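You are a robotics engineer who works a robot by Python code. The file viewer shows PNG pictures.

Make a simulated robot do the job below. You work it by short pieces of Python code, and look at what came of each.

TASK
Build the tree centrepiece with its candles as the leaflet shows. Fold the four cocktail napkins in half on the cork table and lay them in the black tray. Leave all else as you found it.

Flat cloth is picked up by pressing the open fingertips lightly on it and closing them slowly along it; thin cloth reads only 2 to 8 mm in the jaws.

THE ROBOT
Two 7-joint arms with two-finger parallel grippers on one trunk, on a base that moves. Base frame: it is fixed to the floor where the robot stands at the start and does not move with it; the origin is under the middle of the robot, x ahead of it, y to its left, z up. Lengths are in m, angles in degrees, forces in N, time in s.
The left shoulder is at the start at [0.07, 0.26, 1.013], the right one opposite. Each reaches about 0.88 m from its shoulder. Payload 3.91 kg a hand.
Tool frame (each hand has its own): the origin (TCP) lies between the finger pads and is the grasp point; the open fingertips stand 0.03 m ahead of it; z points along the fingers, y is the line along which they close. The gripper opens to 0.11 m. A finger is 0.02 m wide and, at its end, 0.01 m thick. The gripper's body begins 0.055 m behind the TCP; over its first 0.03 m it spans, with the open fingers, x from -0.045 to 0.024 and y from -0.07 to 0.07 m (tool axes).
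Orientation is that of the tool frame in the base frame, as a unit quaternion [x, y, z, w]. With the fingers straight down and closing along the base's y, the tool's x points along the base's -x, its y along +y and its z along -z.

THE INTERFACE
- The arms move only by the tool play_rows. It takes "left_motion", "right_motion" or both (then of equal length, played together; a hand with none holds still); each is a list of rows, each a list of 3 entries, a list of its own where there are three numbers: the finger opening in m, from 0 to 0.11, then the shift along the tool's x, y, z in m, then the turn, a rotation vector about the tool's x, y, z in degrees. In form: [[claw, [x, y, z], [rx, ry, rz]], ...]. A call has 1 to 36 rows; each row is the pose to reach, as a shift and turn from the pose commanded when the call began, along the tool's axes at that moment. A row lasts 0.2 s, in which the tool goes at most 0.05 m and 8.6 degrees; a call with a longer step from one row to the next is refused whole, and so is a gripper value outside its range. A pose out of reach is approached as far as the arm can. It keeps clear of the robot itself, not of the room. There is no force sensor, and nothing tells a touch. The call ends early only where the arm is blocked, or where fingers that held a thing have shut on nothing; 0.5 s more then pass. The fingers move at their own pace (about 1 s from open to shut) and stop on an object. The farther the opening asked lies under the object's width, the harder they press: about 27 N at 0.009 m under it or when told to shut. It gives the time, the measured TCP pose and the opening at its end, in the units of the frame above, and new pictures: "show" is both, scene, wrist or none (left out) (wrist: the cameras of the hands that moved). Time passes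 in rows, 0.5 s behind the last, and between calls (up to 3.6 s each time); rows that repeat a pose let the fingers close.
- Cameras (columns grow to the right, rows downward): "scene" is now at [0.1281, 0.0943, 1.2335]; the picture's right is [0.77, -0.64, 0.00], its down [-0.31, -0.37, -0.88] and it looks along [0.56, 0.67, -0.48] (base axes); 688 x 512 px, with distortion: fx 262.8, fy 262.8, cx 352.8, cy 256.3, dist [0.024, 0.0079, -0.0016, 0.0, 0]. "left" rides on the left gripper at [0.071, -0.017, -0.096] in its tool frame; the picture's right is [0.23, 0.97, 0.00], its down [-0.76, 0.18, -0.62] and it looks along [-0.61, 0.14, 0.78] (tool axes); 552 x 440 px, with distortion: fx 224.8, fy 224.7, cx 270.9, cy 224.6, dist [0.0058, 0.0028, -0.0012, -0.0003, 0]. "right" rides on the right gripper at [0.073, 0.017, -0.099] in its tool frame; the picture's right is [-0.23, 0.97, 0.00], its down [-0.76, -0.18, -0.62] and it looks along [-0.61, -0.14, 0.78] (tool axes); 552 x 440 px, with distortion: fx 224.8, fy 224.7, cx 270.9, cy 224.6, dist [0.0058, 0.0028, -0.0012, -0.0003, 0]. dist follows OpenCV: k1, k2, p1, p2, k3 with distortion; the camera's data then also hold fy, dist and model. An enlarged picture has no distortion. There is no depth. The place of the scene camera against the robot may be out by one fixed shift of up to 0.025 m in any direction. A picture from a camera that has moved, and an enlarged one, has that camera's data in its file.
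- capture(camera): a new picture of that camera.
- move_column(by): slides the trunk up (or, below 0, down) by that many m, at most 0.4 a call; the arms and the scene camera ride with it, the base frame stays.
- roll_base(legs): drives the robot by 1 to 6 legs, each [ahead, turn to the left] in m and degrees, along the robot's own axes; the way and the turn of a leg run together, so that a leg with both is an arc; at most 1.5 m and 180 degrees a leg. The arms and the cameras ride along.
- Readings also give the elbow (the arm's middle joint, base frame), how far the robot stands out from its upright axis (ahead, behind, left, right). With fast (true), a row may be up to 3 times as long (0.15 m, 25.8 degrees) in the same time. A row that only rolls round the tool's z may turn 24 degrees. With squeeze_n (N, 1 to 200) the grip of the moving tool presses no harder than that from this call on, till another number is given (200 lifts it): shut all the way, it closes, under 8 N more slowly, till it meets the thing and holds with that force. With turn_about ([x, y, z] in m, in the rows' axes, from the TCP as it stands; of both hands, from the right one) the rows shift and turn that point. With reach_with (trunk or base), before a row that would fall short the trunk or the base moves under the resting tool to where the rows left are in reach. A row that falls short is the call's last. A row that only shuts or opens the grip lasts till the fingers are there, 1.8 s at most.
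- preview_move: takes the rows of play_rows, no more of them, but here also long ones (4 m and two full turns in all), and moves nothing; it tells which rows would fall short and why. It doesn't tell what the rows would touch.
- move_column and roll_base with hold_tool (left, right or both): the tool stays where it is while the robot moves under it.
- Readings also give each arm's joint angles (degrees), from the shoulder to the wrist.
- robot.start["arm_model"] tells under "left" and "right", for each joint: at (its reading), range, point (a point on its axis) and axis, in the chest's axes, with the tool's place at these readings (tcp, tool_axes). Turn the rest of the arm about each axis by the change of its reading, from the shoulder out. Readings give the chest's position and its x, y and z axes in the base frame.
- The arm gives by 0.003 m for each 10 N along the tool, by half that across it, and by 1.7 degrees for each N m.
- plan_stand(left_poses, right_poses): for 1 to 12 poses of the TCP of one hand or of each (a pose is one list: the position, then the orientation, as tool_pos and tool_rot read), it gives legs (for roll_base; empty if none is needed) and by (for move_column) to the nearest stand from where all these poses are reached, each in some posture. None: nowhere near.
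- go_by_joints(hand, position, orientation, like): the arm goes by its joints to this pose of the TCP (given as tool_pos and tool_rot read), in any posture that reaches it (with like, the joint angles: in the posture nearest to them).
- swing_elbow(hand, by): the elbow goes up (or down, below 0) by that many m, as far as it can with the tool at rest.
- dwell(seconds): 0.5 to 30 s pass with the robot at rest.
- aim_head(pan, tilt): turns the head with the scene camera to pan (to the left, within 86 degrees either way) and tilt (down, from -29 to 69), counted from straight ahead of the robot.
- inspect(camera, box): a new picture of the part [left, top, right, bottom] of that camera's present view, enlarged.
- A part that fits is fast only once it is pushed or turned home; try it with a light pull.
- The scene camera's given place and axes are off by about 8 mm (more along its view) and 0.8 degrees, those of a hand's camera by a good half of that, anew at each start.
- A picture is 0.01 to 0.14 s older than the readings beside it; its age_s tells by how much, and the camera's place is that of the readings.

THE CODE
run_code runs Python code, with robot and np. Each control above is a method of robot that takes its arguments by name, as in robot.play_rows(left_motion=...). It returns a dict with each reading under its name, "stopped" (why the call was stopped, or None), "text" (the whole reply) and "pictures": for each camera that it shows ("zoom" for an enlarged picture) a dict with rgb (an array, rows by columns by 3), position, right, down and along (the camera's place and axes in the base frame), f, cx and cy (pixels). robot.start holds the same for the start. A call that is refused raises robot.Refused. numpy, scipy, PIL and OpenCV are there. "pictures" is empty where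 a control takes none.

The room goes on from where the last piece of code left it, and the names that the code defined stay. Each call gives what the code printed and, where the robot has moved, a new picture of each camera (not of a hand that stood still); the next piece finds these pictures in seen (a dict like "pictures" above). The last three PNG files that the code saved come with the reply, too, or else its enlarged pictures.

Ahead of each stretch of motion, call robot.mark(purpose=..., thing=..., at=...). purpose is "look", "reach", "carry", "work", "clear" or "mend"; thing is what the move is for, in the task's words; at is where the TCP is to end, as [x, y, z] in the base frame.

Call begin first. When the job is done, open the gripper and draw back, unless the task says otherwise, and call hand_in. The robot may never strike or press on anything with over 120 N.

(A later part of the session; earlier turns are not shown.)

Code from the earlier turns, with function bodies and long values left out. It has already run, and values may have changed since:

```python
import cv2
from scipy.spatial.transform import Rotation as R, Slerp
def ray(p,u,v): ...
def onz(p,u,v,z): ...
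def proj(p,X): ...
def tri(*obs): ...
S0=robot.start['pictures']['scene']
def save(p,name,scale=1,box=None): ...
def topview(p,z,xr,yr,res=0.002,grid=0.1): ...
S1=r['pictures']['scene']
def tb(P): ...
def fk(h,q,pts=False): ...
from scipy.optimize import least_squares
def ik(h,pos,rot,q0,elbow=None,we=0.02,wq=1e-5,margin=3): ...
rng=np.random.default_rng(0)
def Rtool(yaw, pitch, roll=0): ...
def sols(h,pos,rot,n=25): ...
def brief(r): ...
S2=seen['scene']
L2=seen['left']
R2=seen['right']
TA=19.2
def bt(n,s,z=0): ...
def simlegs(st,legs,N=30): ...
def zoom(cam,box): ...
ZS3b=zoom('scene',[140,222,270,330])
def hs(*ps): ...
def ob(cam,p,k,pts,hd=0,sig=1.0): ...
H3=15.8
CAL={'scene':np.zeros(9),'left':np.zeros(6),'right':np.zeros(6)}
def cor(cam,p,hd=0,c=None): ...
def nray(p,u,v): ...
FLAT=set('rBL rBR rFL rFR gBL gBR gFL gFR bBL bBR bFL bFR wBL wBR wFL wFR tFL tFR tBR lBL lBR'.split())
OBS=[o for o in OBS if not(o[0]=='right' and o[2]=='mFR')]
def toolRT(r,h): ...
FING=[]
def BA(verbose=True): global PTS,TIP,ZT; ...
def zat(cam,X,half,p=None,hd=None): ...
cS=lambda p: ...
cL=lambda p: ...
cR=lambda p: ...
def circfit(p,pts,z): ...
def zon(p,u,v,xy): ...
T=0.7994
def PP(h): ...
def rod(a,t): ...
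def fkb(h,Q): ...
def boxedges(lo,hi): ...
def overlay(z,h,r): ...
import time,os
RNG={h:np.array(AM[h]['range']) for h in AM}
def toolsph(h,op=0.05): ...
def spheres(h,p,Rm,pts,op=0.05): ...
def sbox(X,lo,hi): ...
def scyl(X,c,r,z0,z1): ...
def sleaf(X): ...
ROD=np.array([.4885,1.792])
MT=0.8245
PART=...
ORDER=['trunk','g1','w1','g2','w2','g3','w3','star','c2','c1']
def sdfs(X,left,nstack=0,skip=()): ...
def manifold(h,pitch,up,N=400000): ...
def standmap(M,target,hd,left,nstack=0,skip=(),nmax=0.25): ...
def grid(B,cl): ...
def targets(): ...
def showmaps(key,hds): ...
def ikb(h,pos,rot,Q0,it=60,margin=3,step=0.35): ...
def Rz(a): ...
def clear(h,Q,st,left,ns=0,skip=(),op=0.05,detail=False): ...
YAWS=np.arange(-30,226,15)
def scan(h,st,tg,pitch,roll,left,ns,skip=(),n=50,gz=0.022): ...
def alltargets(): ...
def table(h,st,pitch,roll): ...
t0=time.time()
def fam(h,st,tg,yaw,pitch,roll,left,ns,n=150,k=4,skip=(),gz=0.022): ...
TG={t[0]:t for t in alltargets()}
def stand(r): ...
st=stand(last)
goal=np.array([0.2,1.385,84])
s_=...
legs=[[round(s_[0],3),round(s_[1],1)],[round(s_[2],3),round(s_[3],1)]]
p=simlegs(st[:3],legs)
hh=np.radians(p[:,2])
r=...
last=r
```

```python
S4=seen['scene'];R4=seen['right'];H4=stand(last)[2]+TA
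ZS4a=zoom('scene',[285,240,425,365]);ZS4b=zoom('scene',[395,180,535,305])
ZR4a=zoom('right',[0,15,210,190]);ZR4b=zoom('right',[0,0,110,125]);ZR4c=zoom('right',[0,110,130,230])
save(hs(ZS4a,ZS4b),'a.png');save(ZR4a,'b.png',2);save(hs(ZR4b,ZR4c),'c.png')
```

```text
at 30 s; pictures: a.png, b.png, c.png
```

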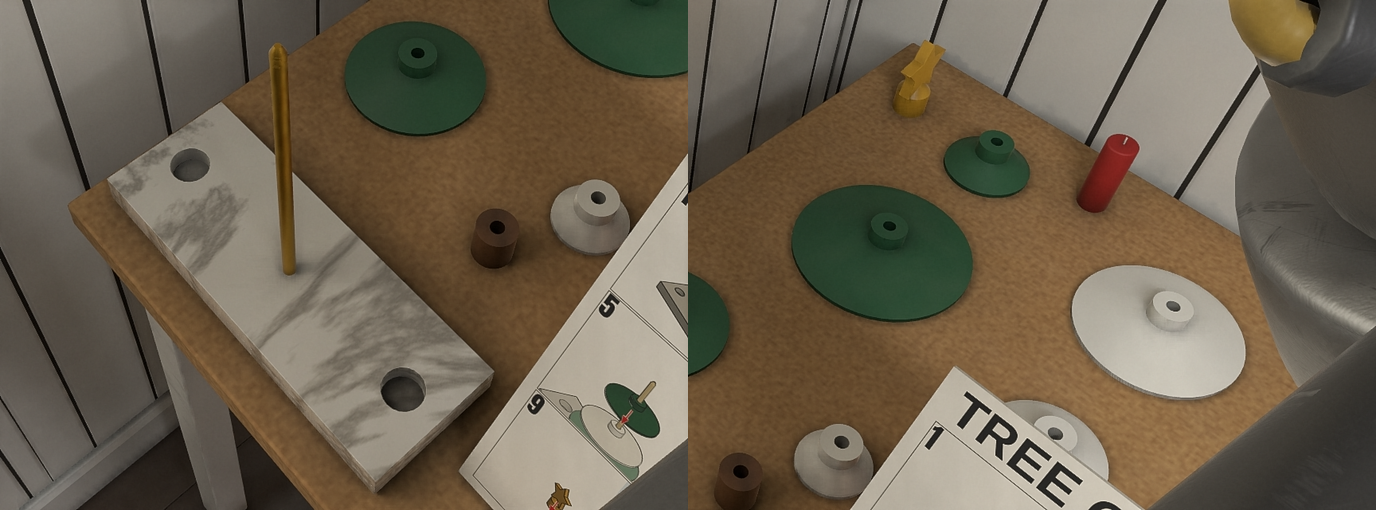

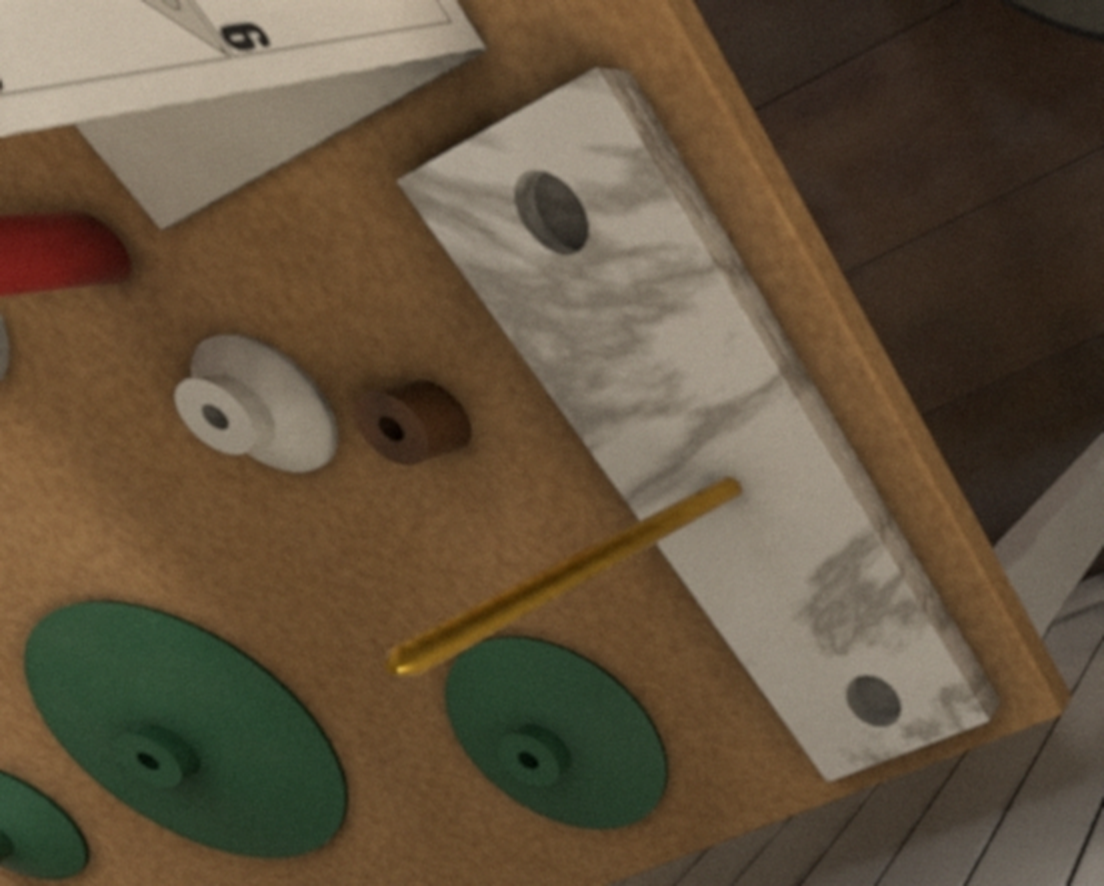

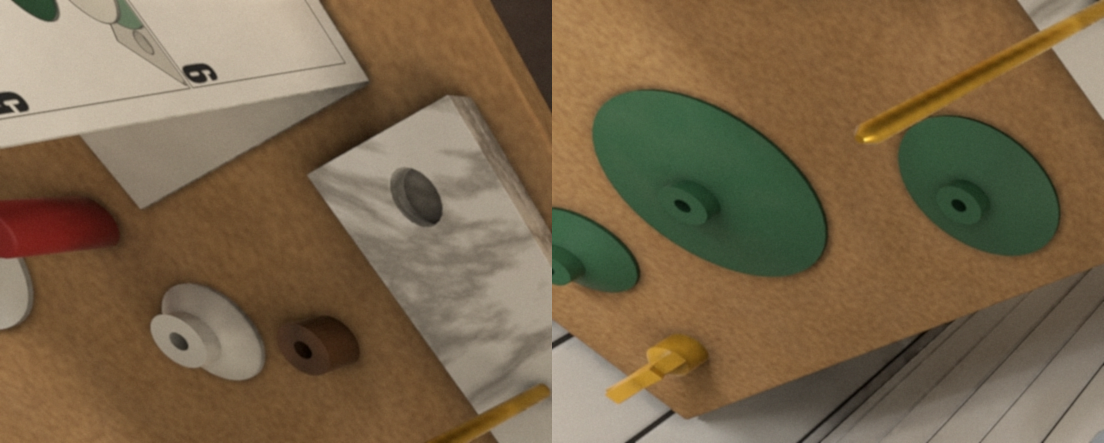

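```python
OBS=[o for o in OBS if not(o[2] in('foot','mFR') and o[0]=='scene') and o[2]!='foot']
ob('scene',ZS3b,1,dict(mFR=(486,444)),H3,sig=3)
ob('scene',ZS4a,1,dict(tip=(277,46),hL=(190,165),hR=(403,389),mBL=(221,102),mFL=(106,180),mBR=(494,372),mFR=(375,477),g2=(417,53),trunk=(497,228),w3=(598,198),tFL=(68,207),lBL=(459,471)),H4)
ob('scene',ZS4b,1,dict(g1=(889-688,226),g3=(997-688,142),w1=(1173-688,306),w2=(1056-688,434),w3=(841-688,442),trunk=(740-688,471),lTL=(954-688,367),tBL=(912-688,42)),H4)
ob('right',ZR4a,2,dict(tip=(393,665),hL=(874,700),hR=(552,212),mBL=(828,782),mFL=(991,720),mBR=(397,181),mFR=(599,68),g2=(528,761),g1=(148,762),trunk=(392,429),w3=(215,417),tFL=(1063,714),lBL=(487,49)))
ob('right',ZR4c,1,dict(tBL=(690-552,418)))
FLAT.add('tBL')
sd=BA()
for n in 'tip hL hR mBL mFL mBR mFR trunk g1 w1 g2 w2 g3 w3 lTL lBL tBL'.split():print(n,tb(PTS[n]))
cS4=lambda p:cor('scene',p,H4)
print('foot',tb(onz(cS4(ZS4a),290,269,PTS['hR'][2])),tb(onz(cR(ZR4a),733/2,489/2,PTS['hR'][2])))
print('c2',tb(onz(cR(ZR4b),102,223,T)))
print('star top edge',[tb(onz(cR(ZR4c),u-552,v,.872)) for u,v in [(607,392),(615,403)]],'star arms',[tb(onz(cR(ZR4c),u-552,v,.851)) for u,v in [(671,354),(680,365)]])
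```

```text
{'scene': array([ 0.0066,  0.0009, -0.0022,  0.0006,  0.0019, -0.0102,  0.0023,  0.0012, -0.0164]), 'left': array([ 0.0004, -0.0038, -0.0102, -0.006 ,  0.0007, -0.0004]), 'right': array([ 0.0037, -0.0001,  0.003 , -0.0031,  0.0049, -0.0033])} ZT 0.7986701499260581 0.0014985092351267495 tip [0.0094 0.0298 0.0551]
sd [0.0009 0.0025 0.0021 0.0011 0.001  0.0005 0.0003 0.0007 0.0013 0.0012 0.0011 0.001  0.0003 0.0007 0.0013 0.001  0.0008 0.0005 0.0004 0.0007 0.0035]
rms 1.2263297481057285
out scene wFL 430 306 3.3
out scene wFR 526 403 3.3
out right gBR 260 216 2.8
out left wBL 57 199 3.2
out scene mFR 375 477 6.4
out right tip 196 332 2.8
tip [0.4885 1.7933 1.0791]
hL [0.4855 1.911  0.8252]
hR [0.4895 1.6749 0.8242]
mBL [0.5406 1.9439 0.8242]
mFL [0.4307 1.943  0.823 ]
mBR [0.5439 1.6438 0.8252]
mFR [0.4369 1.6415 0.82  ]
trunk [0.6233 1.7178 0.8304]
g1 [0.9008 1.8037 0.829 ]
w1 [1.0099 1.5936 0.8289]
g2 [0.6921 1.8749 0.8299]
w2 [0.8292 1.5855 0.8293]
g3 [1.0606 1.8056 0.8305]
w3 [0.6983 1.6858 0.8318]
lTL [0.6372 1.6165 1.0621]
lBL [0.4871 1.6168 0.7994]
tBL [1.1549 1.9714 0.7983]
foot [0.4888 1.7932 0.8242] [0.4883 1.7942 0.8242]
c2 [0.7111 1.6138 0.7994]
star top edge [array([1.0766, 1.904 , 0.872 ]), array([1.0823, 1.9148, 0.872 ])] star arms [array([1.016 , 1.8979, 0.851 ]), array([1.0199, 1.9089, 0.851 ])]
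at 30 s; pictures: none, as the robot has not moved
```

```python
T=0.799;ROD=np.array([.4882,1.7933]);HT=0.032
for n in ORDER[:7]:PART[n]=(*tb(PTS[n])[:2],PART[n][2])
PART['g1']=(.8995,1.8032,.08);PART['w1']=(1.008,1.593,.07);PART['g3']=(1.059,1.805,.04);PART['c2']=(.712,1.613,.0135);PART['c1']=(1.094,1.712,.0135);PART['star']=(1.074,1.908,.03)
def sleaf(X):
    u=np.array([.151,.262]);L=np.linalg.norm(u);u=u/L
    a=(X[...,0]-.487)*u[0]+(X[...,2]-.8)*u[1];b=-(X[...,0]-.487)*u[1]+(X[...,2]-.8)*u[0]
    return np.minimum(sbox(np.stack([a,X[...,1],b],-1),[0,1.194,-.004],[L,1.617,0.001]),sbox(X,[.487,1.194,.79],[.68,1.617,.802]))
st=stand(last)
for zc in (1.3625,1.28):table('right',(*st[:3],zc),45,0)
TG={t[0]:t for t in alltargets()}
for n,yaw in dict(trunk=185,top=185,bot=185,g1=115,w1=80,g2=160,w2=160,g3=45).items():
    print(n,yaw);fam('right',(*st[:3],1.28),TG[n][1],yaw,45,0,TG[n][2],TG[n][3],k=5)
```

```text
(np.float64(0.2013972698038421), np.float64(1.383523769118391), np.float64(83.77872789878982), 1.3625) 45 0
       -30  -15    0   15   30   45   60   75   90  105  120  135  150  165  180  195  210  225
trunk  -52    .    .  -37   32  -35 -111  -97  -27    6   21  -71  -13   41   83   70   69   80
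   g1   84   91   98  112   97   88   96  106  112  112   94    .    .    .    .    .    .    .
   w1  112   98   41   29   94   66   32   31   31    .    .    .    .    .    .    .    .    .
   g2   25   11   15  -68  -83  -58   42   45   56   46  105  112  112   86    .    .    .    .
   w2   16   -5  -16   14   26   55   31   31   31   31   31   31   54  112  112  112   77   63
   g3    .    .    .   75  112   65    6    .    .    .    .    .    .    .    .    .    .    .
   w3  -39  -53  -47  -22  -87  -54  -27  -31  -27  -28  -29  -27  -12   31   58   90  112  111
 star    .    .    .    .    .    .    .    .    .    .    .    .    .    .    .    .    .    .
   c2   -5    . -133 -123  -91  -53  -26    5   38   70   98  112  132  146  146  146  146  136
   c1    .   76  131  146  146  146  117    .    .    .    .    .    .    .    .    .    .    .
  top    .  144  178  183  183    .    .    .    .    .    .  165  174  183  183  145  108   77
  mid    .    .    .    .    .    .   55   45   54   55   45   53   55   55   55   55   55   55
  bot    .    .    .    .  -72   22   25   45   32  -25  -47  -15   18   55   55   55   55   55
   hL  -13   -4    .    2  -41  -65  -71 -137 -156 -137  -78  -66  -45   -5   24   28   -7    .
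   hR  -41    .    .    .    .    .    .   19   -7  -40  -80  -82 -132  -60  -29    9  -40  -54
(np.float64(0.2013972698038421), np.float64(1.383523769118391), np.float64(83.77872789878982), 1.28) 45 0
       -30  -15    0   15   30   45   60   75   90  105  120  135  150  165  180  195  210  225
trunk    .    .    .    .  -39  -35 -111  -97  -27    6   21  -71  -13   41   83   70   69   80
   g1   66   91   98  112   97   88   96  106  112  112   94   69    .    .    .    .    .    .
   w1  112   98   41   29   94   66   32   31   31   31   31    .    .    .    .    .    .    .
   g2   27   35   20  -68  -83  -58   42   40   55   46  108  112  110  112   93   23    .    .
   w2   16   -5  -16   14   26   52   31   31   31   31   31   31   54  112  112  112    .    .
   g3    .   38   83  112  112   65    5  -26    .    .    .    .    .    .    .    .    .    .
   w3    .    .    .  -45  -87  -54  -27  -31  -27  -28  -29  -27  -12   31   58   90  112  107
 star    .    .    .    .   51   76    .    .    .    .    .    .    .    .    .    .    .    .
   c2    .    .    . -123  -91  -53  -32    2   36   72   98  112  132  146  146  146  146  140
   c1   69  113  109  132  146  146  117   81    .    .    .    .    .    .    .    .    .    .
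  top  108  144  183  183  183    .    .    .    .    .    .    .  174  183  183  144  108   77
  mid   55   55   55   55   55    .    .    .    .    .    .   53   55   55   55   55   55   55
  bot    .    .    .    .    .    .   34   26    6  -46  -38  -11   22   55   55   55   55   55
   hL    .    .    .    .  -41  -65  -71 -137 -156 -137  -78  -66  -45   -5   24   28   -7  -38
   hR  -41    2    .    .    .    .    .    .    .    .    .  -82 -132  -60  -29    9  -40  -54
trunk 185
    [ 28.  59. -40.  80. -82.  20.  -6.] [0.79 1.51 1.11] 0.057 leaf 0.026 w3 0.33
    [ 36.  63. -57.  83. -72.  26.  -2.] [0.81 1.52 1.14] 0.080 leaf 0.026 w3 0.34
    [  72.   66. -116.   89.  -38.   38.   14.] [0.82 1.55 1.21] 0.100 c2 0.026 w3 0.35
    [ 84.  25. 145.  81.  78.  22.  68.] [0.68 1.74 1.22] 0.100 c2 0.026 w3 0.31
    [  88.   61. -145.   91.  -16.   41.   24.] [0.81 1.58 1.25] 0.100 c2 0.026 w3 0.35
top 185
    [ 72.  58. -51. 113. -82.  33.  51.] [0.8  1.61 1.23] 0.133 leaf 0.066 rod 0.33
    [ 90.  62. -80. 114. -65.  36.  53.] [0.81 1.59 1.29] 0.161 leaf 0.066 rod 0.33
    [-55. 122.  48. 116. -34.  41.  60.] [0.8  1.58 1.39] 0.171 wall 0.066 rod 0.33
    [128.   2. 139. 113.  80.  33.  83.] [0.53 1.73 1.49] 0.171 wall 0.066 rod 0.22
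    [131.   6. 145. 114.  72.  35.  82.] [0.55 1.72 1.5 ] 0.171 wall 0.066 rod 0.22
bot 185
    [ 36.  45. -40.  89. -82.   8.  14.] [0.74 1.58 1.07] 0.006 leaf 0.018 rod 0.30
    [ 45.  51. -60.  91. -68.  16.  19.] [0.76 1.59 1.11] 0.042 leaf 0.018 rod 0.32
    [  85.   50. -131.   97.  -18.   28.   39.] [0.77 1.65 1.23] 0.092 rod 0.018 rod 0.33
    [ 88.   4. 144.  89.  80.  10.  79.] [0.55 1.79 1.24] 0.091 rod 0.018 rod 0.26
    [  90.   45. -145.   97.   -6.   29.   44.] [0.75 1.67 1.26] 0.092 rod 0.018 rod 0.33
g1 115
    [  42.   21.   87.   59.   -0. -102. -110.] [0.66 1.64 1.03] -0.043 leaf 0.034 w1 0.26
    [  48.   31.   76.   39.   67.  -95. -169.] [0.71 1.63 1.08] -0.004 leaf 0.034 w1 0.29
    [ 57.  40. 100.  24.  79. -66. 170.] [0.76 1.62 1.13] 0.053 leaf 0.034 w1 0.32
    [ 61.  50. 145.  23.  80. -20. 152.] [0.79 1.58 1.15] 0.078 leaf 0.034 w1 0.34
    [  70.   69. -141.   56.   30.   34.   93.] [0.83 1.52 1.2 ] 0.105 c1 0.034 w1 0.35
w1 80
    [  35.   30.  110.   71.    3. -100. -107.] [0.7  1.57 1.02] -0.043 leaf 0.011 tray 0.27
    [  34.   40.   98.   53.   76.  -96. -169.] [0.75 1.54 1.05] -0.000 leaf 0.011 tray 0.30
    [-45.  59.  34.  68. -34.  16.  49.] [0.79 1.28 1.13] 0.068 leaf 0.011 tray 0.31
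    [136.  94. 145.  68.  36.  16. 102.] [0.84 1.37 1.23] 0.098 tray 0.011 tray 0.35
    [-15.  87. -68.  67.  40.  14. 105.] [0.84 1.38 1.23] 0.098 tray 0.011 tray 0.35
g2 160
    [ 52.  45. -50.  32. -82.  22. -12.] [0.74 1.63 1.12] 0.043 leaf 0.038 table 0.32
    [ 52.  46. -54.  35. -79.  25.  -9.] [0.75 1.63 1.12] 0.047 leaf 0.038 table 0.32
    [ 56.  52. -73.  48. -63.  37.   7.] [0.77 1.61 1.14] 0.069 leaf 0.038 table 0.33
    [  73.   56. -120.   62.  -17.   48.   42.] [0.79 1.61 1.2 ] 0.114 leaf 0.038 table 0.34
    [  80.   52. -144.   63.   11.   49.   62.] [0.78 1.63 1.21] 0.124 leaf 0.038 table 0.34
w2 160
    [  4.  74. -29.  51. -80.  43. -28.] [0.83 1.42 1.16] 0.103 leaf 0.034 tray 0.34
    [  5.  80. -44.  61. -59.  53. -12.] [0.84 1.41 1.19] 0.111 tray 0.034 tray 0.35
    [ 23.  84. -74.  68. -37.  57.   4.] [0.84 1.42 1.22] 0.111 tray 0.034 tray 0.36
    [  73.   85. -138.   71.  -11.   59.   20.] [0.84 1.43 1.24] 0.111 tray 0.034 tray 0.36
    [  78.   84. -145.   71.   -7.   60.   23.] [0.84 1.43 1.24] 0.111 tray 0.034 tray 0.36
g3 45
    [ 24.  28.  54.  56. -17. -49.  -5.] [0.68 1.55 0.99] -0.057 leaf 0.022 c1 0.25
    [ 36.  22.  72.  57.  -0. -52. -41.] [0.66 1.61 1.01] -0.041 leaf 0.022 c1 0.25
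    [ 11.  55.  -1.  55. -26. -26.  66.] [0.78 1.46 1.07] 0.032 leaf 0.022 c1 0.31
    [ 23.  67. -43.  56. -19. -16.  95.] [0.82 1.47 1.14] 0.085 leaf 0.022 c1 0.34
    [  77.   65. -145.   57.    2.  -11.  143.] [0.82 1.55 1.22] 0.107 c1 0.022 c1 0.35
at 30 s; pictures: none, as the robot has not moved
```

```python
GK=np.array([0.0094,0,0.0298])
def fwd(yaw):return np.array([np.cos(np.radians(yaw)),np.sin(np.radians(yaw)),0])
def posT(w,off=None):   # w=[n,s,z,yaw,pitch,roll,open] -> TCP pose in table frame
    off=GK if off is None else np.array(off);Rm=Rtool(w[3],w[4],w[5]);return np.array(w[:3])-Rm@off,Rm
def toBase(p,Rm):return Rz(TA)@p,Rz(TA)@Rm
def toChest(p,Rm,st):return Rz(-st[2])@(p-[st[0],st[1],st[3]]),Rz(-st[2])@Rm
def curw(h,r=None,off=None,yaw0=None,roll=0):
    r=r or last;off=GK if off is None else np.array(off);p,Rm=toolRT(r,h);p=Rz(-TA)@p;Rm=Rz(-TA)@Rm
    M=Rm@R.from_euler('z',-roll,degrees=True).as_matrix()
    yaw=np.degrees(np.arctan2(-M[0,1],M[1,1]));f=fwd(yaw);pitch=np.degrees(np.arctan2(-M[2,2],M[:,2]@f))
    if yaw0 is not None:yaw+=360*np.round((yaw0-yaw)/360)
    return np.array([*(p+Rm@off),yaw,pitch,roll,r[h+'_opening']])
def densify(W,blend=0.06,N=60):
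    W=np.array(W,float);sc=np.array([1,1,1,.005,.005,.005,0.3]);bl=np.broadcast_to(blend,len(W));out=[W[0]]
    L=np.linalg.norm(np.diff(W,axis=0)*sc,axis=1)
    for i in range(1,len(W)):
        if i<len(W)-1 and bl[i]>0:
            a=W[i]+(W[i-1]-W[i])*min(bl[i]/L[i-1],.5 if i>1 else .9);b=W[i]+(W[i+1]-W[i])*min(bl[i]/L[i],.5 if i<len(W)-2 else .9)
            out+=list(np.linspace(out[-1],a,N)[1:]);out+=[(1-t)**2*a+2*t*(1-t)*W[i]+t*t*b for t in np.linspace(0,1,N)[1:]]
        else:out+=list(np.linspace(out[-1],W[i],N)[1:])
    return np.array(out)
def timing(cost,ease=(2.,2.5)):
    s=np.r_[0,np.cumsum(cost)];S=s[-1]
    v=np.minimum(1,np.minimum(np.sqrt(2*(s+.03)/ease[0]) if ease[0] else 1,np.sqrt(2*(S-s+.03)/ease[1]) if ease[1] else 1))*np.ones_like(s)
    t=np.r_[0,np.cumsum(cost/((v[1:]+v[:-1])/2))];n=max(1,int(np.ceil(t[-1])))
    return np.interp(np.linspace(0,t[-1],n+1)[1:],t,np.arange(len(t)))
def dcost(D,off,v,wv):
    PR=[posT(w,off) for w in D];P=np.array([a for a,b in PR]);Rs=R.from_matrix(np.array([b for a,b in PR]))
    return np.maximum(np.maximum(np.linalg.norm(np.diff(P,axis=0),axis=1)/v,np.degrees((Rs[1:]*Rs[:-1].inv()).magnitude())/wv),1e-9)
def at(D,ix):return np.array([np.interp(ix,np.arange(len(D)),D[:,k]) for k in range(D.shape[1])]).T
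def sample(W,blend=0.06,v=0.042,wv=7.5,off=None,ease=(2.,2.5)):
    D=densify(W,blend);return at(D,timing(dcost(D,off,v,wv),ease))
def mkrows(h,Ws,off=None,r=None):
    p0,R0_=toolRT(r or last,h);rows=[]
    for w in Ws:
        p,Rm=toBase(*posT(w,off));rows.append([float(np.clip(w[6],0,.11)),(R0_.T@(p-p0)).tolist(),np.degrees(R.from_matrix(R0_.T@Rm).as_rotvec()).tolist()])
    return rows
def follow(h,Ws,off=None,q0=None,st=None):
    st=stand(last) if st is None else st;q=np.array(last[h+'_joint angles'] if q0 is None else q0,float)[None];Qs=[];E=[]
    for w in Ws:
        p,Rm=toChest(*posT(w,off),st);q,e=ikb(h,p,Rm,q,it=25,margin=2,step=.08);Qs.append(q[0]);E.append(e[0])
    return np.array(Qs),np.array(E)
def report(h,Qs,E,left,ns,st=None,op=0.06,skip=(),every=3):
    st=stand(last) if st is None else st;a,t,ds,ka,kt=clear(h,Qs,st,left,ns,skip,op=op,detail=True);El=fkb(h,Qs)[2][:,3]@Rz(st[2]).T+[st[0],st[1],st[3]]
    for i in sorted(set(list(range(0,len(Qs),every))+[len(Qs)-1])) if every else [len(Qs)-1]:print(i,Qs[i].round(0),El[i].round(2),'e%.3f arm %.3f %s tool %.3f %s self %.2f'%(E[i],a[i],ka[i],t[i],kt[i],ds[i]))
    print('rows',len(Qs),'max err %.4f'%E.max(),'min arm %.3f %s'%(a.min(),ka[a.argmin()]),'min tool %.3f %s @%d'%(t.min(),kt[t.argmin()],t.argmin()),'max dq',np.abs(np.diff(Qs,axis=0)).max().round(0) if len(Qs)>1 else 0)
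st=np.array([*stand(last)[:3],1.30])
hover=[0.635,1.725,1.16,185,45,0,0.11]
p,Rm=toChest(*posT(hover),st);q1,e=ikb('right',p,Rm,np.array([[100,65,-100,110,-50,35,45.]]));print(q1,e)
Qs=np.linspace(last['right_joint angles'],q1[0],13);report('right',Qs,np.zeros(13),ORDER,0,st,op=.11,every=2)
print((fkb('right',Qs)[0]@Rz(st[2]).T+[st[0],st[1],st[3]]).round(2))
k=np.array([*PART['trunk'][:2],0.813])+fwd(185)*0.005
Ws=sample([hover,[*k[:2],0.90,185,45,0,.06],[*k,185,45,0,.06]]);Qs,E=follow('right',Ws,q0=q1[0],st=st);report('right',Qs,E,ORDER[1:],0,st)
```

```text
[[ 122.8038   76.7583 -110.6196  105.6816  -80.9977   52.4813   25.7234]] [0.]
0 [ 144.  -15. -119.   81.  -50.   58. -166.] [0.37 1.66 1.58] e0.000 arm 0.138 wall tool 0.139 wall self 0.09
2 [ 141.    0. -117.   85.  -55.   57. -134.] [0.47 1.68 1.58] e0.000 arm 0.103 wall tool 0.086 wall self 0.16
4 [ 137.   15. -116.   89.  -60.   56. -102.] [0.57 1.68 1.56] e0.000 arm 0.087 wall tool 0.078 wall self 0.22
6 [ 134.   31. -115.   93.  -65.   55.  -70.] [0.66 1.66 1.52] e0.000 arm 0.091 wall tool 0.057 wall self 0.27
8 [ 130.   46. -113.   98.  -71.   54.  -38.] [0.74 1.62 1.47] e0.000 arm 0.118 wall tool 0.075 wall self 0.32
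10 [ 126.   61. -112.  102.  -76.   53.   -6.] [0.8  1.56 1.41] e0.000 arm 0.168 wall tool 0.158 wall self 0.34
12 [ 123.   77. -111.  106.  -81.   52.   26.] [0.84 1.49 1.35] e0.000 arm 0.192 leaf tool 0.140 leaf self 0.36
rows 13 max err 0.0000 min arm 0.086 wall min tool 0.057 wall @6 max dq 16.0
[[0.16 1.84 1.3 ]
 [0.2  1.85 1.31]
 [0.25 1.86 1.32]
 [0.29 1.87 1.33]
 [0.34 1.87 1.33]
 [0.39 1.87 1.32]
 [0.44 1.86 1.31]
 [0.48 1.85 1.29]
 [0.52 1.84 1.28]
 [0.56 1.82 1.26]
 [0.59 1.79 1.23]
 [0.62 1.76 1.21]
 [0.65 1.73 1.19]]
0 [ 121.   77. -111.  106.  -78.   51.   26.] [0.84 1.49 1.35] e0.000 arm 0.191 leaf tool 0.134 leaf self 0.36
3 [ 106.   77. -118.  107.  -60.   42.   23.] [0.84 1.49 1.31] e0.000 arm 0.164 leaf tool 0.061 leaf self 0.36
6 [  87.   71. -124.   99.  -41.   37.   19.] [0.83 1.53 1.28] e0.000 arm 0.117 leaf tool 0.055 leaf self 0.36
9 [  74.   63. -125.   88.  -29.   38.   17.] [0.81 1.57 1.23] e0.000 arm 0.096 c2 tool 0.029 w3 self 0.35
rows 10 max err 0.0000 min arm 0.096 c2 min tool 0.029 w3 @9 max dq 7.0
at 30 s; pictures: none, as the robot has not moved
```

```python
def show(r):
    global last
    last=r;st=stand(r);print('t',r['time_s'],'stopped',r['stopped'],'stand',st.round(4))
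    for h in HANDS:print(h,'K',curw(h,r,yaw0=150 if h=='right' else 0).round(4),'q',r[h+'_joint angles'],'elbow',tb(r[h+'_elbow']).round(3))
HANDS=['right']
hover=[0.635,1.725,1.13,185,45,0,0.11]
p,Rm=toChest(*posT(hover),st);q1,e=ikb('right',p,Rm,np.array([[115,72,-120,108,-60,45,30.]]));print(q1,e)
k=np.array([*PART['trunk'][:2],0.813])+fwd(185)*0.005
robot.mark(purpose='reach',thing='brown trunk of the tree',at=toBase(*posT([*k,185,45,0]))[0].tolist())
r=robot.move_column(by=-0.0625)
p,Rm=toBase(*posT(hover))
r=robot.go_by_joints(hand='right',position=p.tolist(),orientation=R.from_matrix(Rm).as_quat().tolist(),like=q1[0].tolist());show(r)
```

```text
[[ 125.0934   77.0927 -119.7143  106.6638  -74.1825   50.8231   25.8905]] [0.]
t 35.4 stopped None stand [ 0.2016  1.3835 83.7787  1.2995]
right K [  0.6353   1.7245   1.1296 184.9654  44.8766   0.       0.11  ] q [120.2, 77.5, -113.5, 106.5, -76.3, 50.3, 25.6] elbow [0.84  1.485 1.344]
at 35 s; pictures: scene, right, left
```

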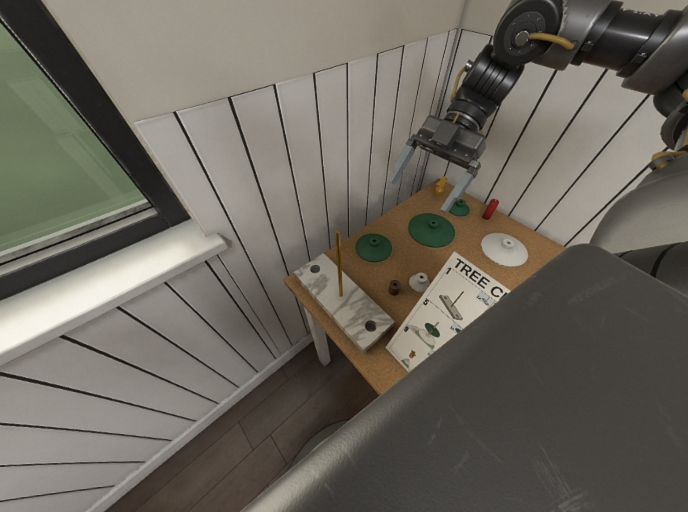

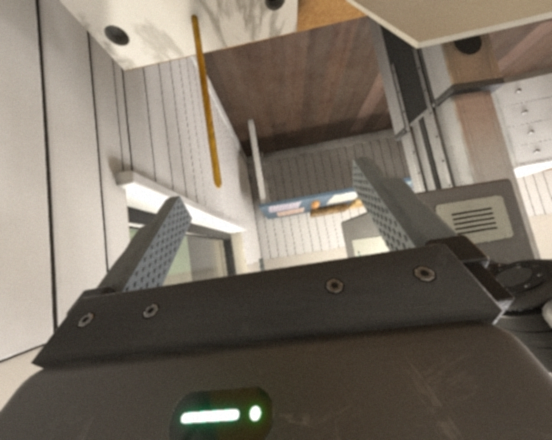

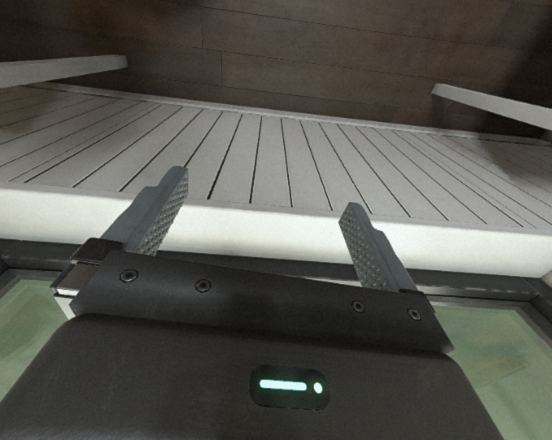

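```python
def hdabs(r=None):return stand(r or last)[2]+TA
def cam(c,p):return cor(c,p,hdabs())
def zt(c,Xt,half):
    p=cam(c,robot.capture(camera=c)['pictures'][c]);u,v=proj(p,bt(*Xt))[0];W,H=p['rgb'].shape[1],p['rgb'].shape[0]
    z=zoom(c,[max(0,u-half),max(0,v-half*0.75),min(W,u+half),min(H,v+half*0.75)]);q=cam(c,z);q['raw']=z;return q
def draw(z,pts=(),circles=(),col=(255,0,255),k=1):
    im=z['rgb'].copy()
    for X in pts:
        u,v=proj(z,bt(*X))[0];cv2.drawMarker(im,(int(round(u)),int(round(v))),col,cv2.MARKER_CROSS,9,1)
    for X,r_ in circles:
        t=np.linspace(0,2*np.pi,48);uv=proj(z,bt(*X)+np.c_[r_*np.cos(t),r_*np.sin(t),0*t])
        for u,v in uv:
            if 0<=u<im.shape[1]-1 and 0<=v<im.shape[0]-1:im[int(round(v)),int(round(u))]=col
    return {'rgb':im}
a=zt('right',[*ROD,1.07],25);b=zt('scene',[*ROD,1.07],16);c=zt('right',[*ROD,.85],45);d=zt('scene',[*ROD,.84],16)
cs=[([*ROD,z],.0045) for z in (1.07,1.05,0.8245,.85)]
save(np.vstack([hs(draw(a,[[*ROD,1.079]],cs),draw(b,[[*ROD,1.079]],cs)),hs(draw(c,[],cs),draw(d,[],cs))]),'a.png')
ZR5a,ZS5b,ZR5c=a,b,c
```

```text
at 35 s; pictures: a.png
```

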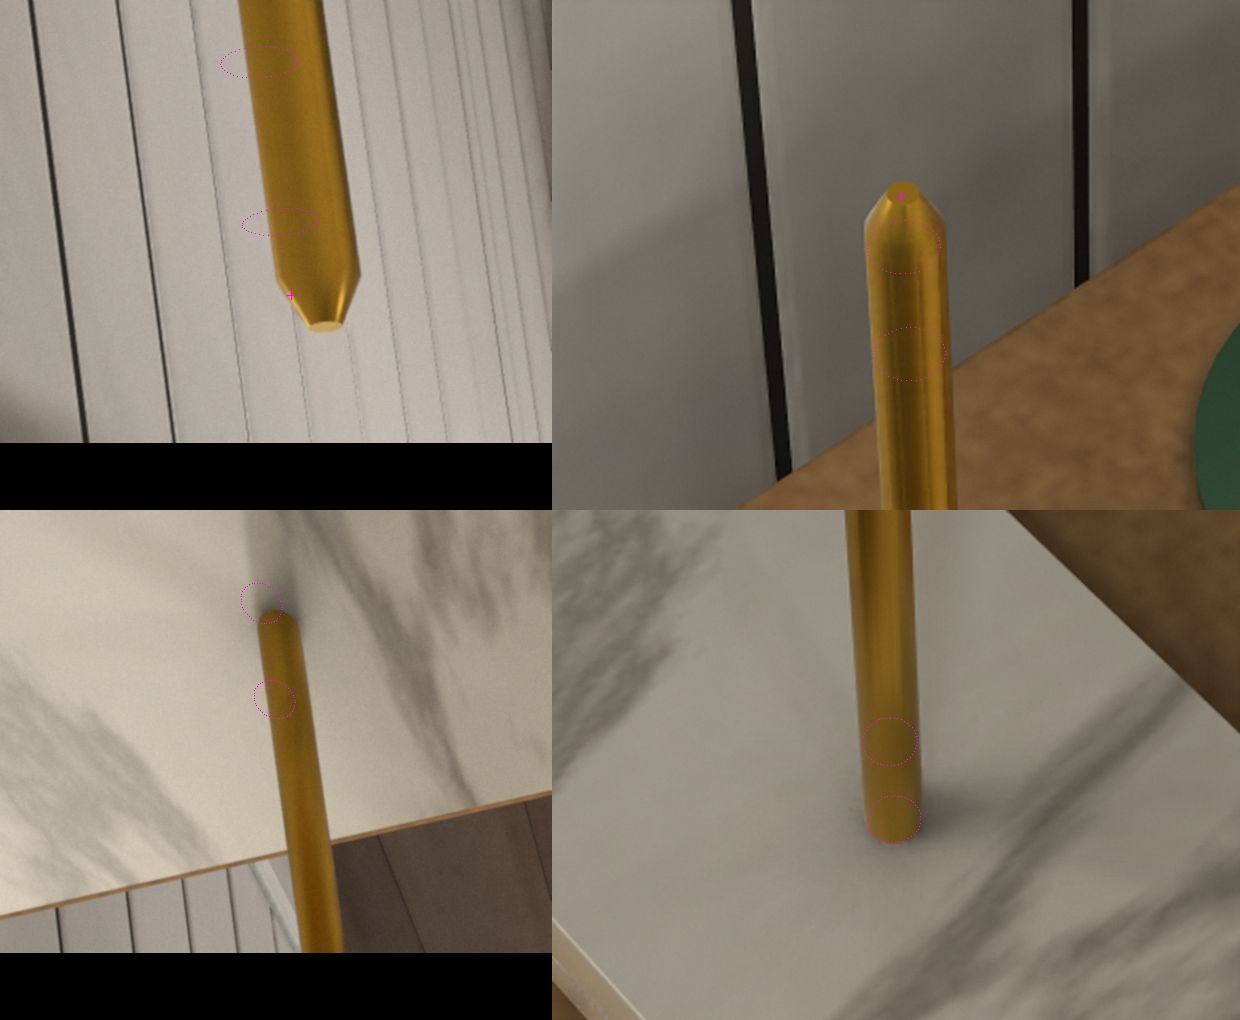

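```python
ZR5d=zoom('right',[50,0,300,110]);ZR5e=zoom('right',[270,0,470,110])
def tipsT(h,r=None):
    r=r or last;p,Rm=toolRT(r,h);o=r[h+'_opening']/2
    return [tb(p+Rm@np.array([.0094*sx,o*sy,.0298])) for sy in(-1,1) for sx in(1,-1)]
tp=tipsT('right');ZS5f=zt('scene',(tp[0]+tp[1])/2,16);ZS5g=zt('scene',(tp[2]+tp[3])/2,16)
save(hs(ZR5d,ZR5e),'a.png',1.25);save(hs(draw(ZS5f,tp),draw(ZS5g,tp)),'b.png')
print(np.array(tp))
```

```text
[[0.6305 1.7793 1.1295]
 [0.6173 1.7782 1.1429]
 [0.64   1.6697 1.1297]
 [0.6268 1.6686 1.143 ]]
at 35 s; pictures: a.png, b.png
```

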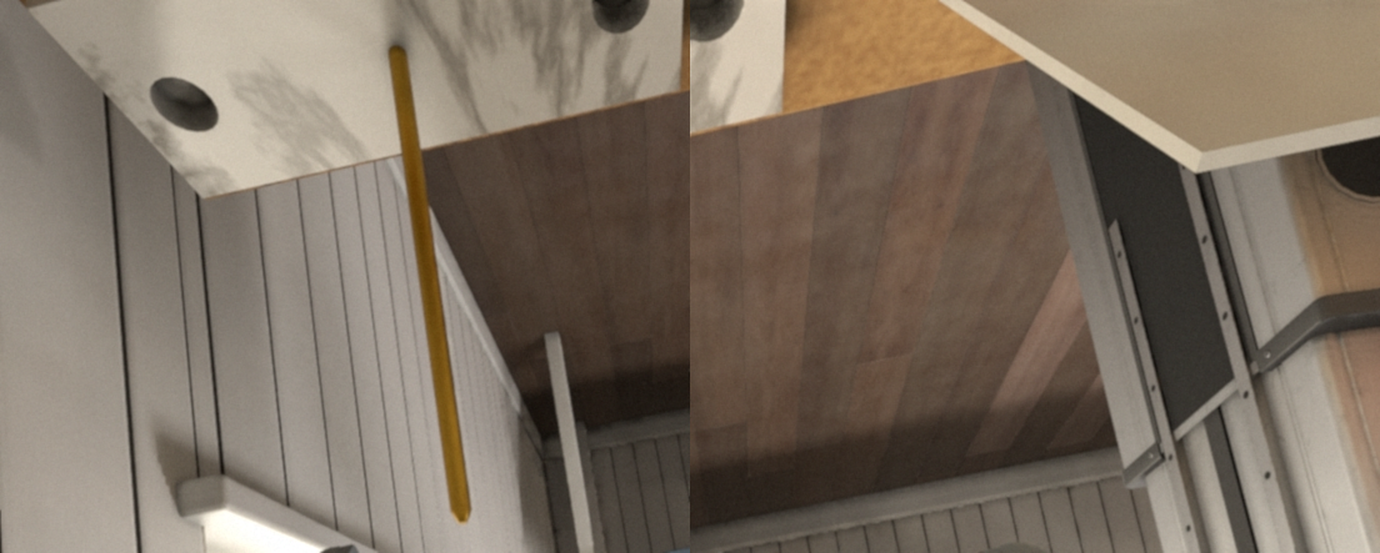

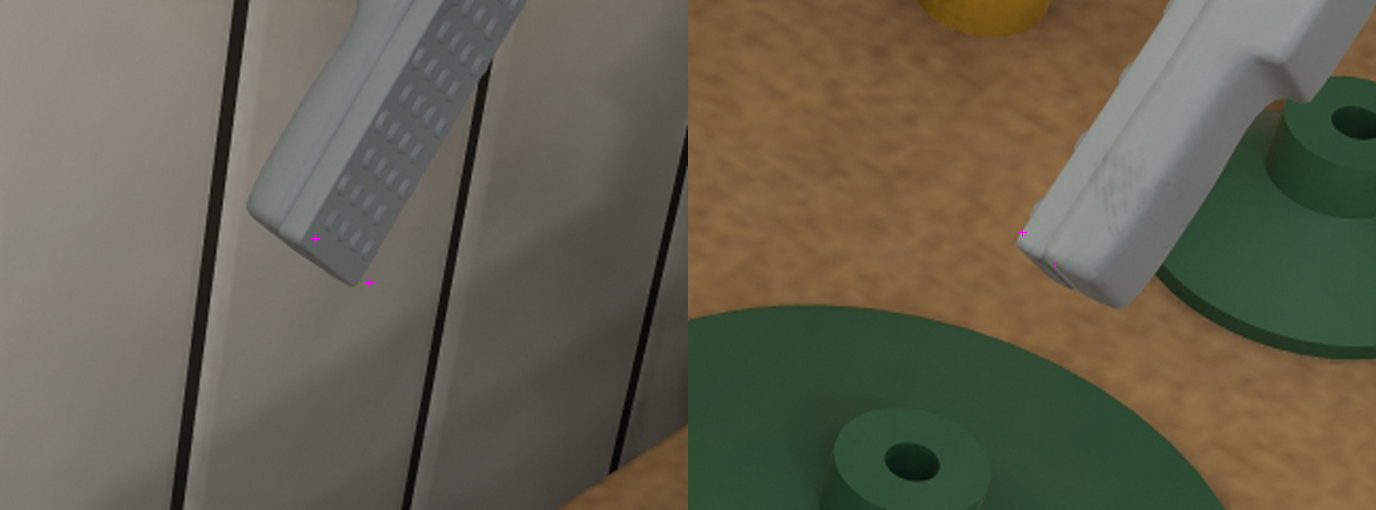

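```python
import inspect as _i
H5=hdabs()
ob('right',ZR5d,1.25,dict(hL=(184,104),mFL=(203,199)));ob('right',ZR5e,1.25,dict(lTL=(510,168)),sig=2)
ob('right',ZR5a['raw'],1,dict(tip=(325,326)),sig=.6);ob('right',ZR5c['raw'],1,dict(foot=(278,119)))
ob('scene',ZS5b['raw'],1,dict(tip=(351,192)),H5,sig=.6);ob('scene',d['raw'],1,dict(foot=(341,307)),H5)
OBS=[o for o in OBS if not(o[2]=='mFR')]
OBS=[(*o[:6],3) if (o[2]=='tip' and o[1]['f']<1400) else o for o in OBS]
OBS=[(*o[:6],2.5) if (o[1] is S0 or o[1] is S1 or o[1] is S2 or o[1] is L2 or o[1] is R2) else o for o in OBS]
FING=[(*o[:8],0) for o in FING];p,Rm=toolRT(last,'right')
FING+=[('scene',ZS5f['raw'],355,287,p,Rm,1,-1,H5),('scene',ZS5f['raw'],303,248,p,Rm,-1,-1,H5),('scene',ZS5g['raw'],328,243,p,Rm,-1,1,H5)]
def BA(verbose=True):
    global PTS,ZT,TIP
    cnt={}
    for o in OBS:cnt.setdefault(o[2],[]).append(o)
    names=[n for n in cnt if len({tuple(np.round(o[1]['position'],3)) for o in cnt[n]})>1]
    X0=np.array([tri(*[(cor(o[0],o[1],o[5]),o[3],o[4]) for o in cnt[n]])[0] for n in names])
    O=[o for o in OBS if o[2] in names];idx=np.array([names.index(o[2]) for o in O])
    A=O+[(o[0],o[1],'f',o[2],o[3],o[8],1.5 if o[0]=='scene' else 3) for o in FING]
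    D=np.array([nray(o[1],o[3],o[4]) for o in A])
    M=np.array([np.array([o[1]['right'],o[1]['down'],o[1]['along']]).T for o in A]);P=np.array([o[1]['position'] for o in A])
    ci=np.array([['scene','left','right'].index(o[0]) for o in A]);RH=R.from_euler('z',np.array([[o[5]] for o in A]),degrees=True).as_matrix()
    sg=np.array([o[6]*np.hypot(0.6/o[1]['f'],0.0009) for o in A])
    fl=np.array([n in FLAT for n in names]);it,if_=names.index('tip'),names.index('foot')
    def f(x):
        C=x[:18].reshape(3,6);sh=x[18:21];zt=x[21];w,zz,yy=x[22:25];X=x[25:].reshape(-1,3)
        XF=np.array([o[4]+o[5]@np.array([w*o[6],yy*o[7],zz]) for o in FING])
        pos=P+np.einsum('nij,nj->ni',M,C[ci,:3])+(ci==0)[:,None]*(RH@sh)
        d=np.einsum('nij,nj->ni',M,R.from_rotvec(C[ci,3:]).apply(D))
        v=np.vstack([X[idx],XF])-pos;v/=np.linalg.norm(v,axis=1)[:,None]
        res=(v-d)/sg[:,None]
        pri=np.concatenate([C[0,:3]/0.006,C[0,3:]/0.009,(C[1:,:3]/[0.003,0.003,0.006]).ravel(),(C[1:,3:]/0.006).ravel(),sh/0.012,(X[fl,2]-zt)/0.001,[(w-0.01)/0.001,(zz-0.03)/0.001,(yy-0.055)/0.0005],(X[it,:2]-X[if_,:2])/0.0005])
        return np.concatenate([res.ravel(),pri])
    x0=np.concatenate([CAL['scene'][:6],CAL['left'],CAL['right'],CAL['scene'][6:],[0.8,0.01,0.03,0.055],X0.ravel()])
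    s=least_squares(f,x0,loss='soft_l1',f_scale=2.0,x_scale=0.01)
    x=s.x;CAL['scene']=np.concatenate([x[:6],x[18:21]]);CAL['left']=x[6:12];CAL['right']=x[12:18];ZT=x[21];TIP=x[22:25]
    PTS={n:x[25+3*i:28+3*i] for i,n in enumerate(names)}
    cov=np.linalg.inv(s.jac.T@s.jac);sd=np.sqrt(np.diag(cov))
    res=np.linalg.norm(f(x)[:3*len(A)].reshape(-1,3),axis=1)
    if verbose:
        print(CAL,'ZT',ZT,sd[21],'tip',TIP);print('rms',np.sqrt((res**2).mean()))
        for o,r_ in zip(A,res):
            if r_>2.5:print('out',o[0],o[2],round(o[3]),round(o[4]),round(r_,1))
BA()
for n in 'tip foot hL hR mBL mFL mBR trunk g1 w1 g2 w2 g3 w3 lTL lBL tBL'.split():print(n,tb(PTS[n]))
```

```text
{'scene': array([ 0.0074,  0.0034, -0.0008,  0.0004,  0.0024, -0.0098,  0.0025,  0.0017, -0.0114]), 'left': array([ 0.0006, -0.0035, -0.0126, -0.0071, -0.0018,  0.    ]), 'right': array([ 0.0037,  0.0001,  0.0009, -0.0035,  0.0036, -0.0024])} ZT 0.8010799161033199 0.0011757112513465459 tip [0.0095 0.0296 0.0558]
rms 0.7444709749855782
tip [0.4874 1.7909 1.0831]
foot [0.4873 1.791  0.8292]
hL [0.4852 1.9094 0.8281]
hR [0.4889 1.6736 0.8271]
mBL [0.5402 1.9421 0.8272]
mFL [0.4297 1.9402 0.8282]
mBR [0.5432 1.6424 0.8283]
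trunk [0.6226 1.7163 0.8333]
g1 [0.8997 1.8016 0.8323]
w1 [1.0085 1.5918 0.8321]
g2 [0.6915 1.8731 0.8328]
w2 [0.8277 1.5837 0.8328]
g3 [1.0597 1.8037 0.8331]
w3 [0.6976 1.6842 0.8347]
lTL [0.6356 1.6147 1.0656]
lBL [0.4866 1.6157 0.8019]
tBL [1.1543 1.9691 0.8009]
at 35 s; pictures: none, as the robot has not moved
```

```python
def upd():
    global T,MT,ROD,TIPZ
    T=ZT;MT=np.mean([PTS[n][2] for n in('hL','hR','mBL','mFL','mBR')]);ROD=(tb(PTS['tip'])[:2]+tb(PTS['foot'])[:2])/2;TIPZ=PTS['tip'][2]
    for n in ORDER[:7]:PART[n]=(*tb(PTS[n])[:2],PART[n][2])
upd();PART['c2']=(.711,1.611,.0135);PART['c1']=(1.093,1.710,.0135);PART['star']=(1.073,1.906,.03)
def play(h,Ws,off=None,**kw):
    rows=mkrows(h,Ws,off)
    for i in range(0,len(rows),36):
        if i:rows=mkrows(h,Ws,off)
        r=robot.play_rows(**{h+'_motion':rows[i:i+36]},**kw);show(r)
        if r['stopped']:print(r['text']);break
    return r
def cw(yaw0=150):return curw('right',yaw0=yaw0)
k=np.array([*PART['trunk'][:2],T+0.014])+fwd(185)*0.005
Ws=sample([cw(),[*k[:2],0.885,185,45,0,.06]]);Qs,E=follow('right',Ws);report('right',Qs,E,ORDER[1:],0)
print(robot.preview_move(right_motion=mkrows('right',Ws))['text'])
r=play('right',Ws)
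```

```text
0 [ 118.   78. -114.  107.  -74.   49.   25.] [0.84 1.48 1.34] e0.000 arm 0.189 leaf tool 0.111 leaf self 0.36
3 [ 104.   77. -121.  106.  -57.   41.   22.] [0.84 1.5  1.31] e0.000 arm 0.152 leaf tool 0.061 leaf self 0.36
6 [  88.   71. -125.   99.  -40.   37.   19.] [0.83 1.53 1.28] e0.000 arm 0.115 leaf tool 0.054 leaf self 0.36
7 [  86.   70. -126.   98.  -38.   37.   19.] [0.83 1.54 1.27] e0.000 arm 0.115 leaf tool 0.058 leaf self 0.36
rows 8 max err 0.0000 min arm 0.115 leaf min tool 0.044 leaf @4 max dq 6.0
every row is in reach
t 37.5 stopped None stand [ 0.2015  1.3834 83.7731  1.3   ]
right K [  0.6176   1.7163   0.8849 185.148   45.1244   0.       0.06  ] q [84.3, 69.8, -123.2, 97.6, -38.9, 36.5, 18.4] elbow [0.828 1.539 1.268]
at 37 s; pictures: scene, right
```

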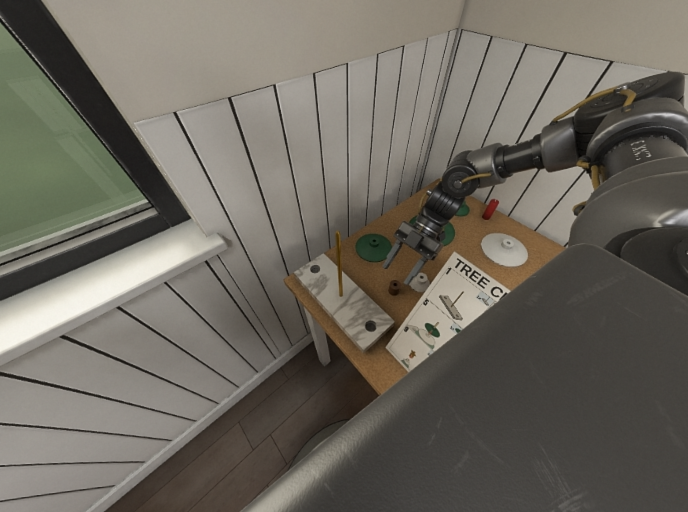

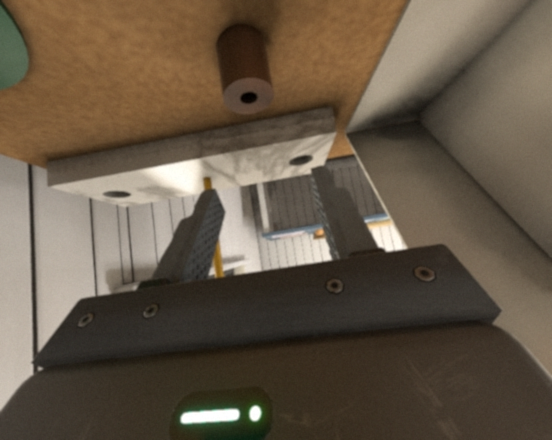

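```python
a=zt('right',[*PART['trunk'][:2],.82],60);b=zoom('right',[35,130,165,234]);c=zoom('right',[235,90,365,194]);d=zt('right',[*ROD,.84],30)
P_=[tb(PTS[n]) for n in('trunk','hL','hR','mBL','mFL','mBR','foot')]
cs=[(P_[0],.016),([*P_[0][:2],T],.016),(P_[1],.015),(P_[2],.015),(P_[6],.0049)]
save(np.vstack([hs(draw(a,P_,cs),draw(d,P_,cs)),hs(draw(cam('right',b),P_,cs),draw(cam('right',c),P_,cs))]),'a.png')
```

```text
at 37 s; pictures: a.png
```

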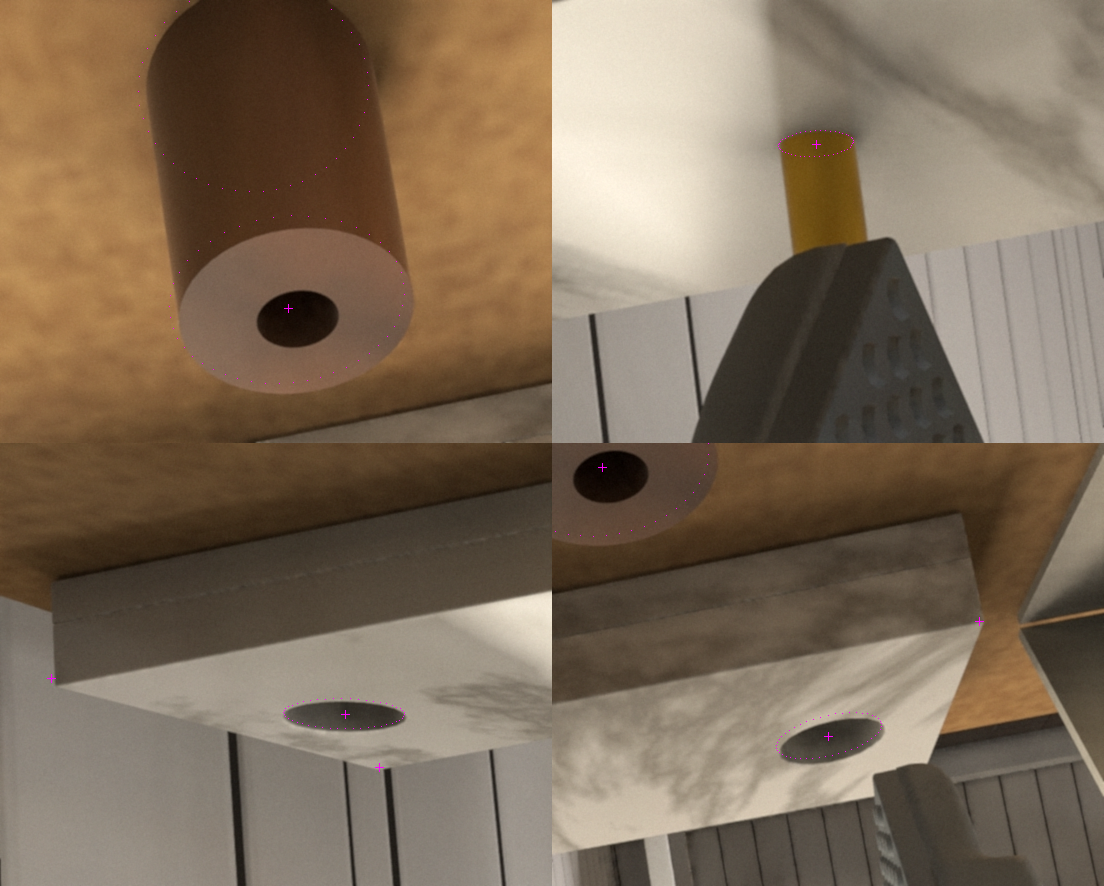

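```python
ob('right',a['raw'],1,dict(trunk=(298,319)),sig=2);ob('right',d['raw'],1,dict(foot=(817-552,145)),sig=2)
ob('right',b,1,dict(hL=(345,716-443),mBL=(55,685-443),mFL=(388,769-443)),sig=2);ob('right',c,1,dict(hR=(832-552,741-443),mBR=(981-552,621-443),lBL=(1019-552,627-443)),sig=2)
BA();upd();print(T,MT,ROD,TIPZ,tb(PTS['trunk']))
k=np.array([*PART['trunk'][:2],T+0.014])+fwd(185)*0.005
Ws=list(sample([cw(),[*k,185,45,0,.06]],v=0.03))+[[*k,185,45,0,0.0]]
r=play('right',Ws,squeeze_n=15)
```

```text
{'scene': array([ 0.0071,  0.0032, -0.0007,  0.0001,  0.0032, -0.0095,  0.0023,  0.0019, -0.0108]), 'left': array([ 0.0008, -0.0034, -0.013 , -0.0073, -0.0027,  0.0001]), 'right': array([ 0.0037,  0.0001,  0.0006, -0.0035,  0.0031, -0.002 ])} ZT 0.801867817760148 0.0011036570247974589 tip [0.0096 0.0295 0.0559]
rms 0.7689825320327067
0.801867817760148 0.8284958198060144 [0.4876 1.791 ] 1.0830756418527623 [0.6221 1.7154 0.8346]
t 41.1 stopped None stand [ 0.2015  1.3836 83.7787  1.3   ]
right K [  0.6176   1.7157   0.8162 185.1257  45.1671   0.       0.    ] q [73.1, 63.9, -122.6, 88.3, -30.8, 37.5, 16.0] elbow [0.813 1.565 1.229]
at 41 s; pictures: scene, right
```

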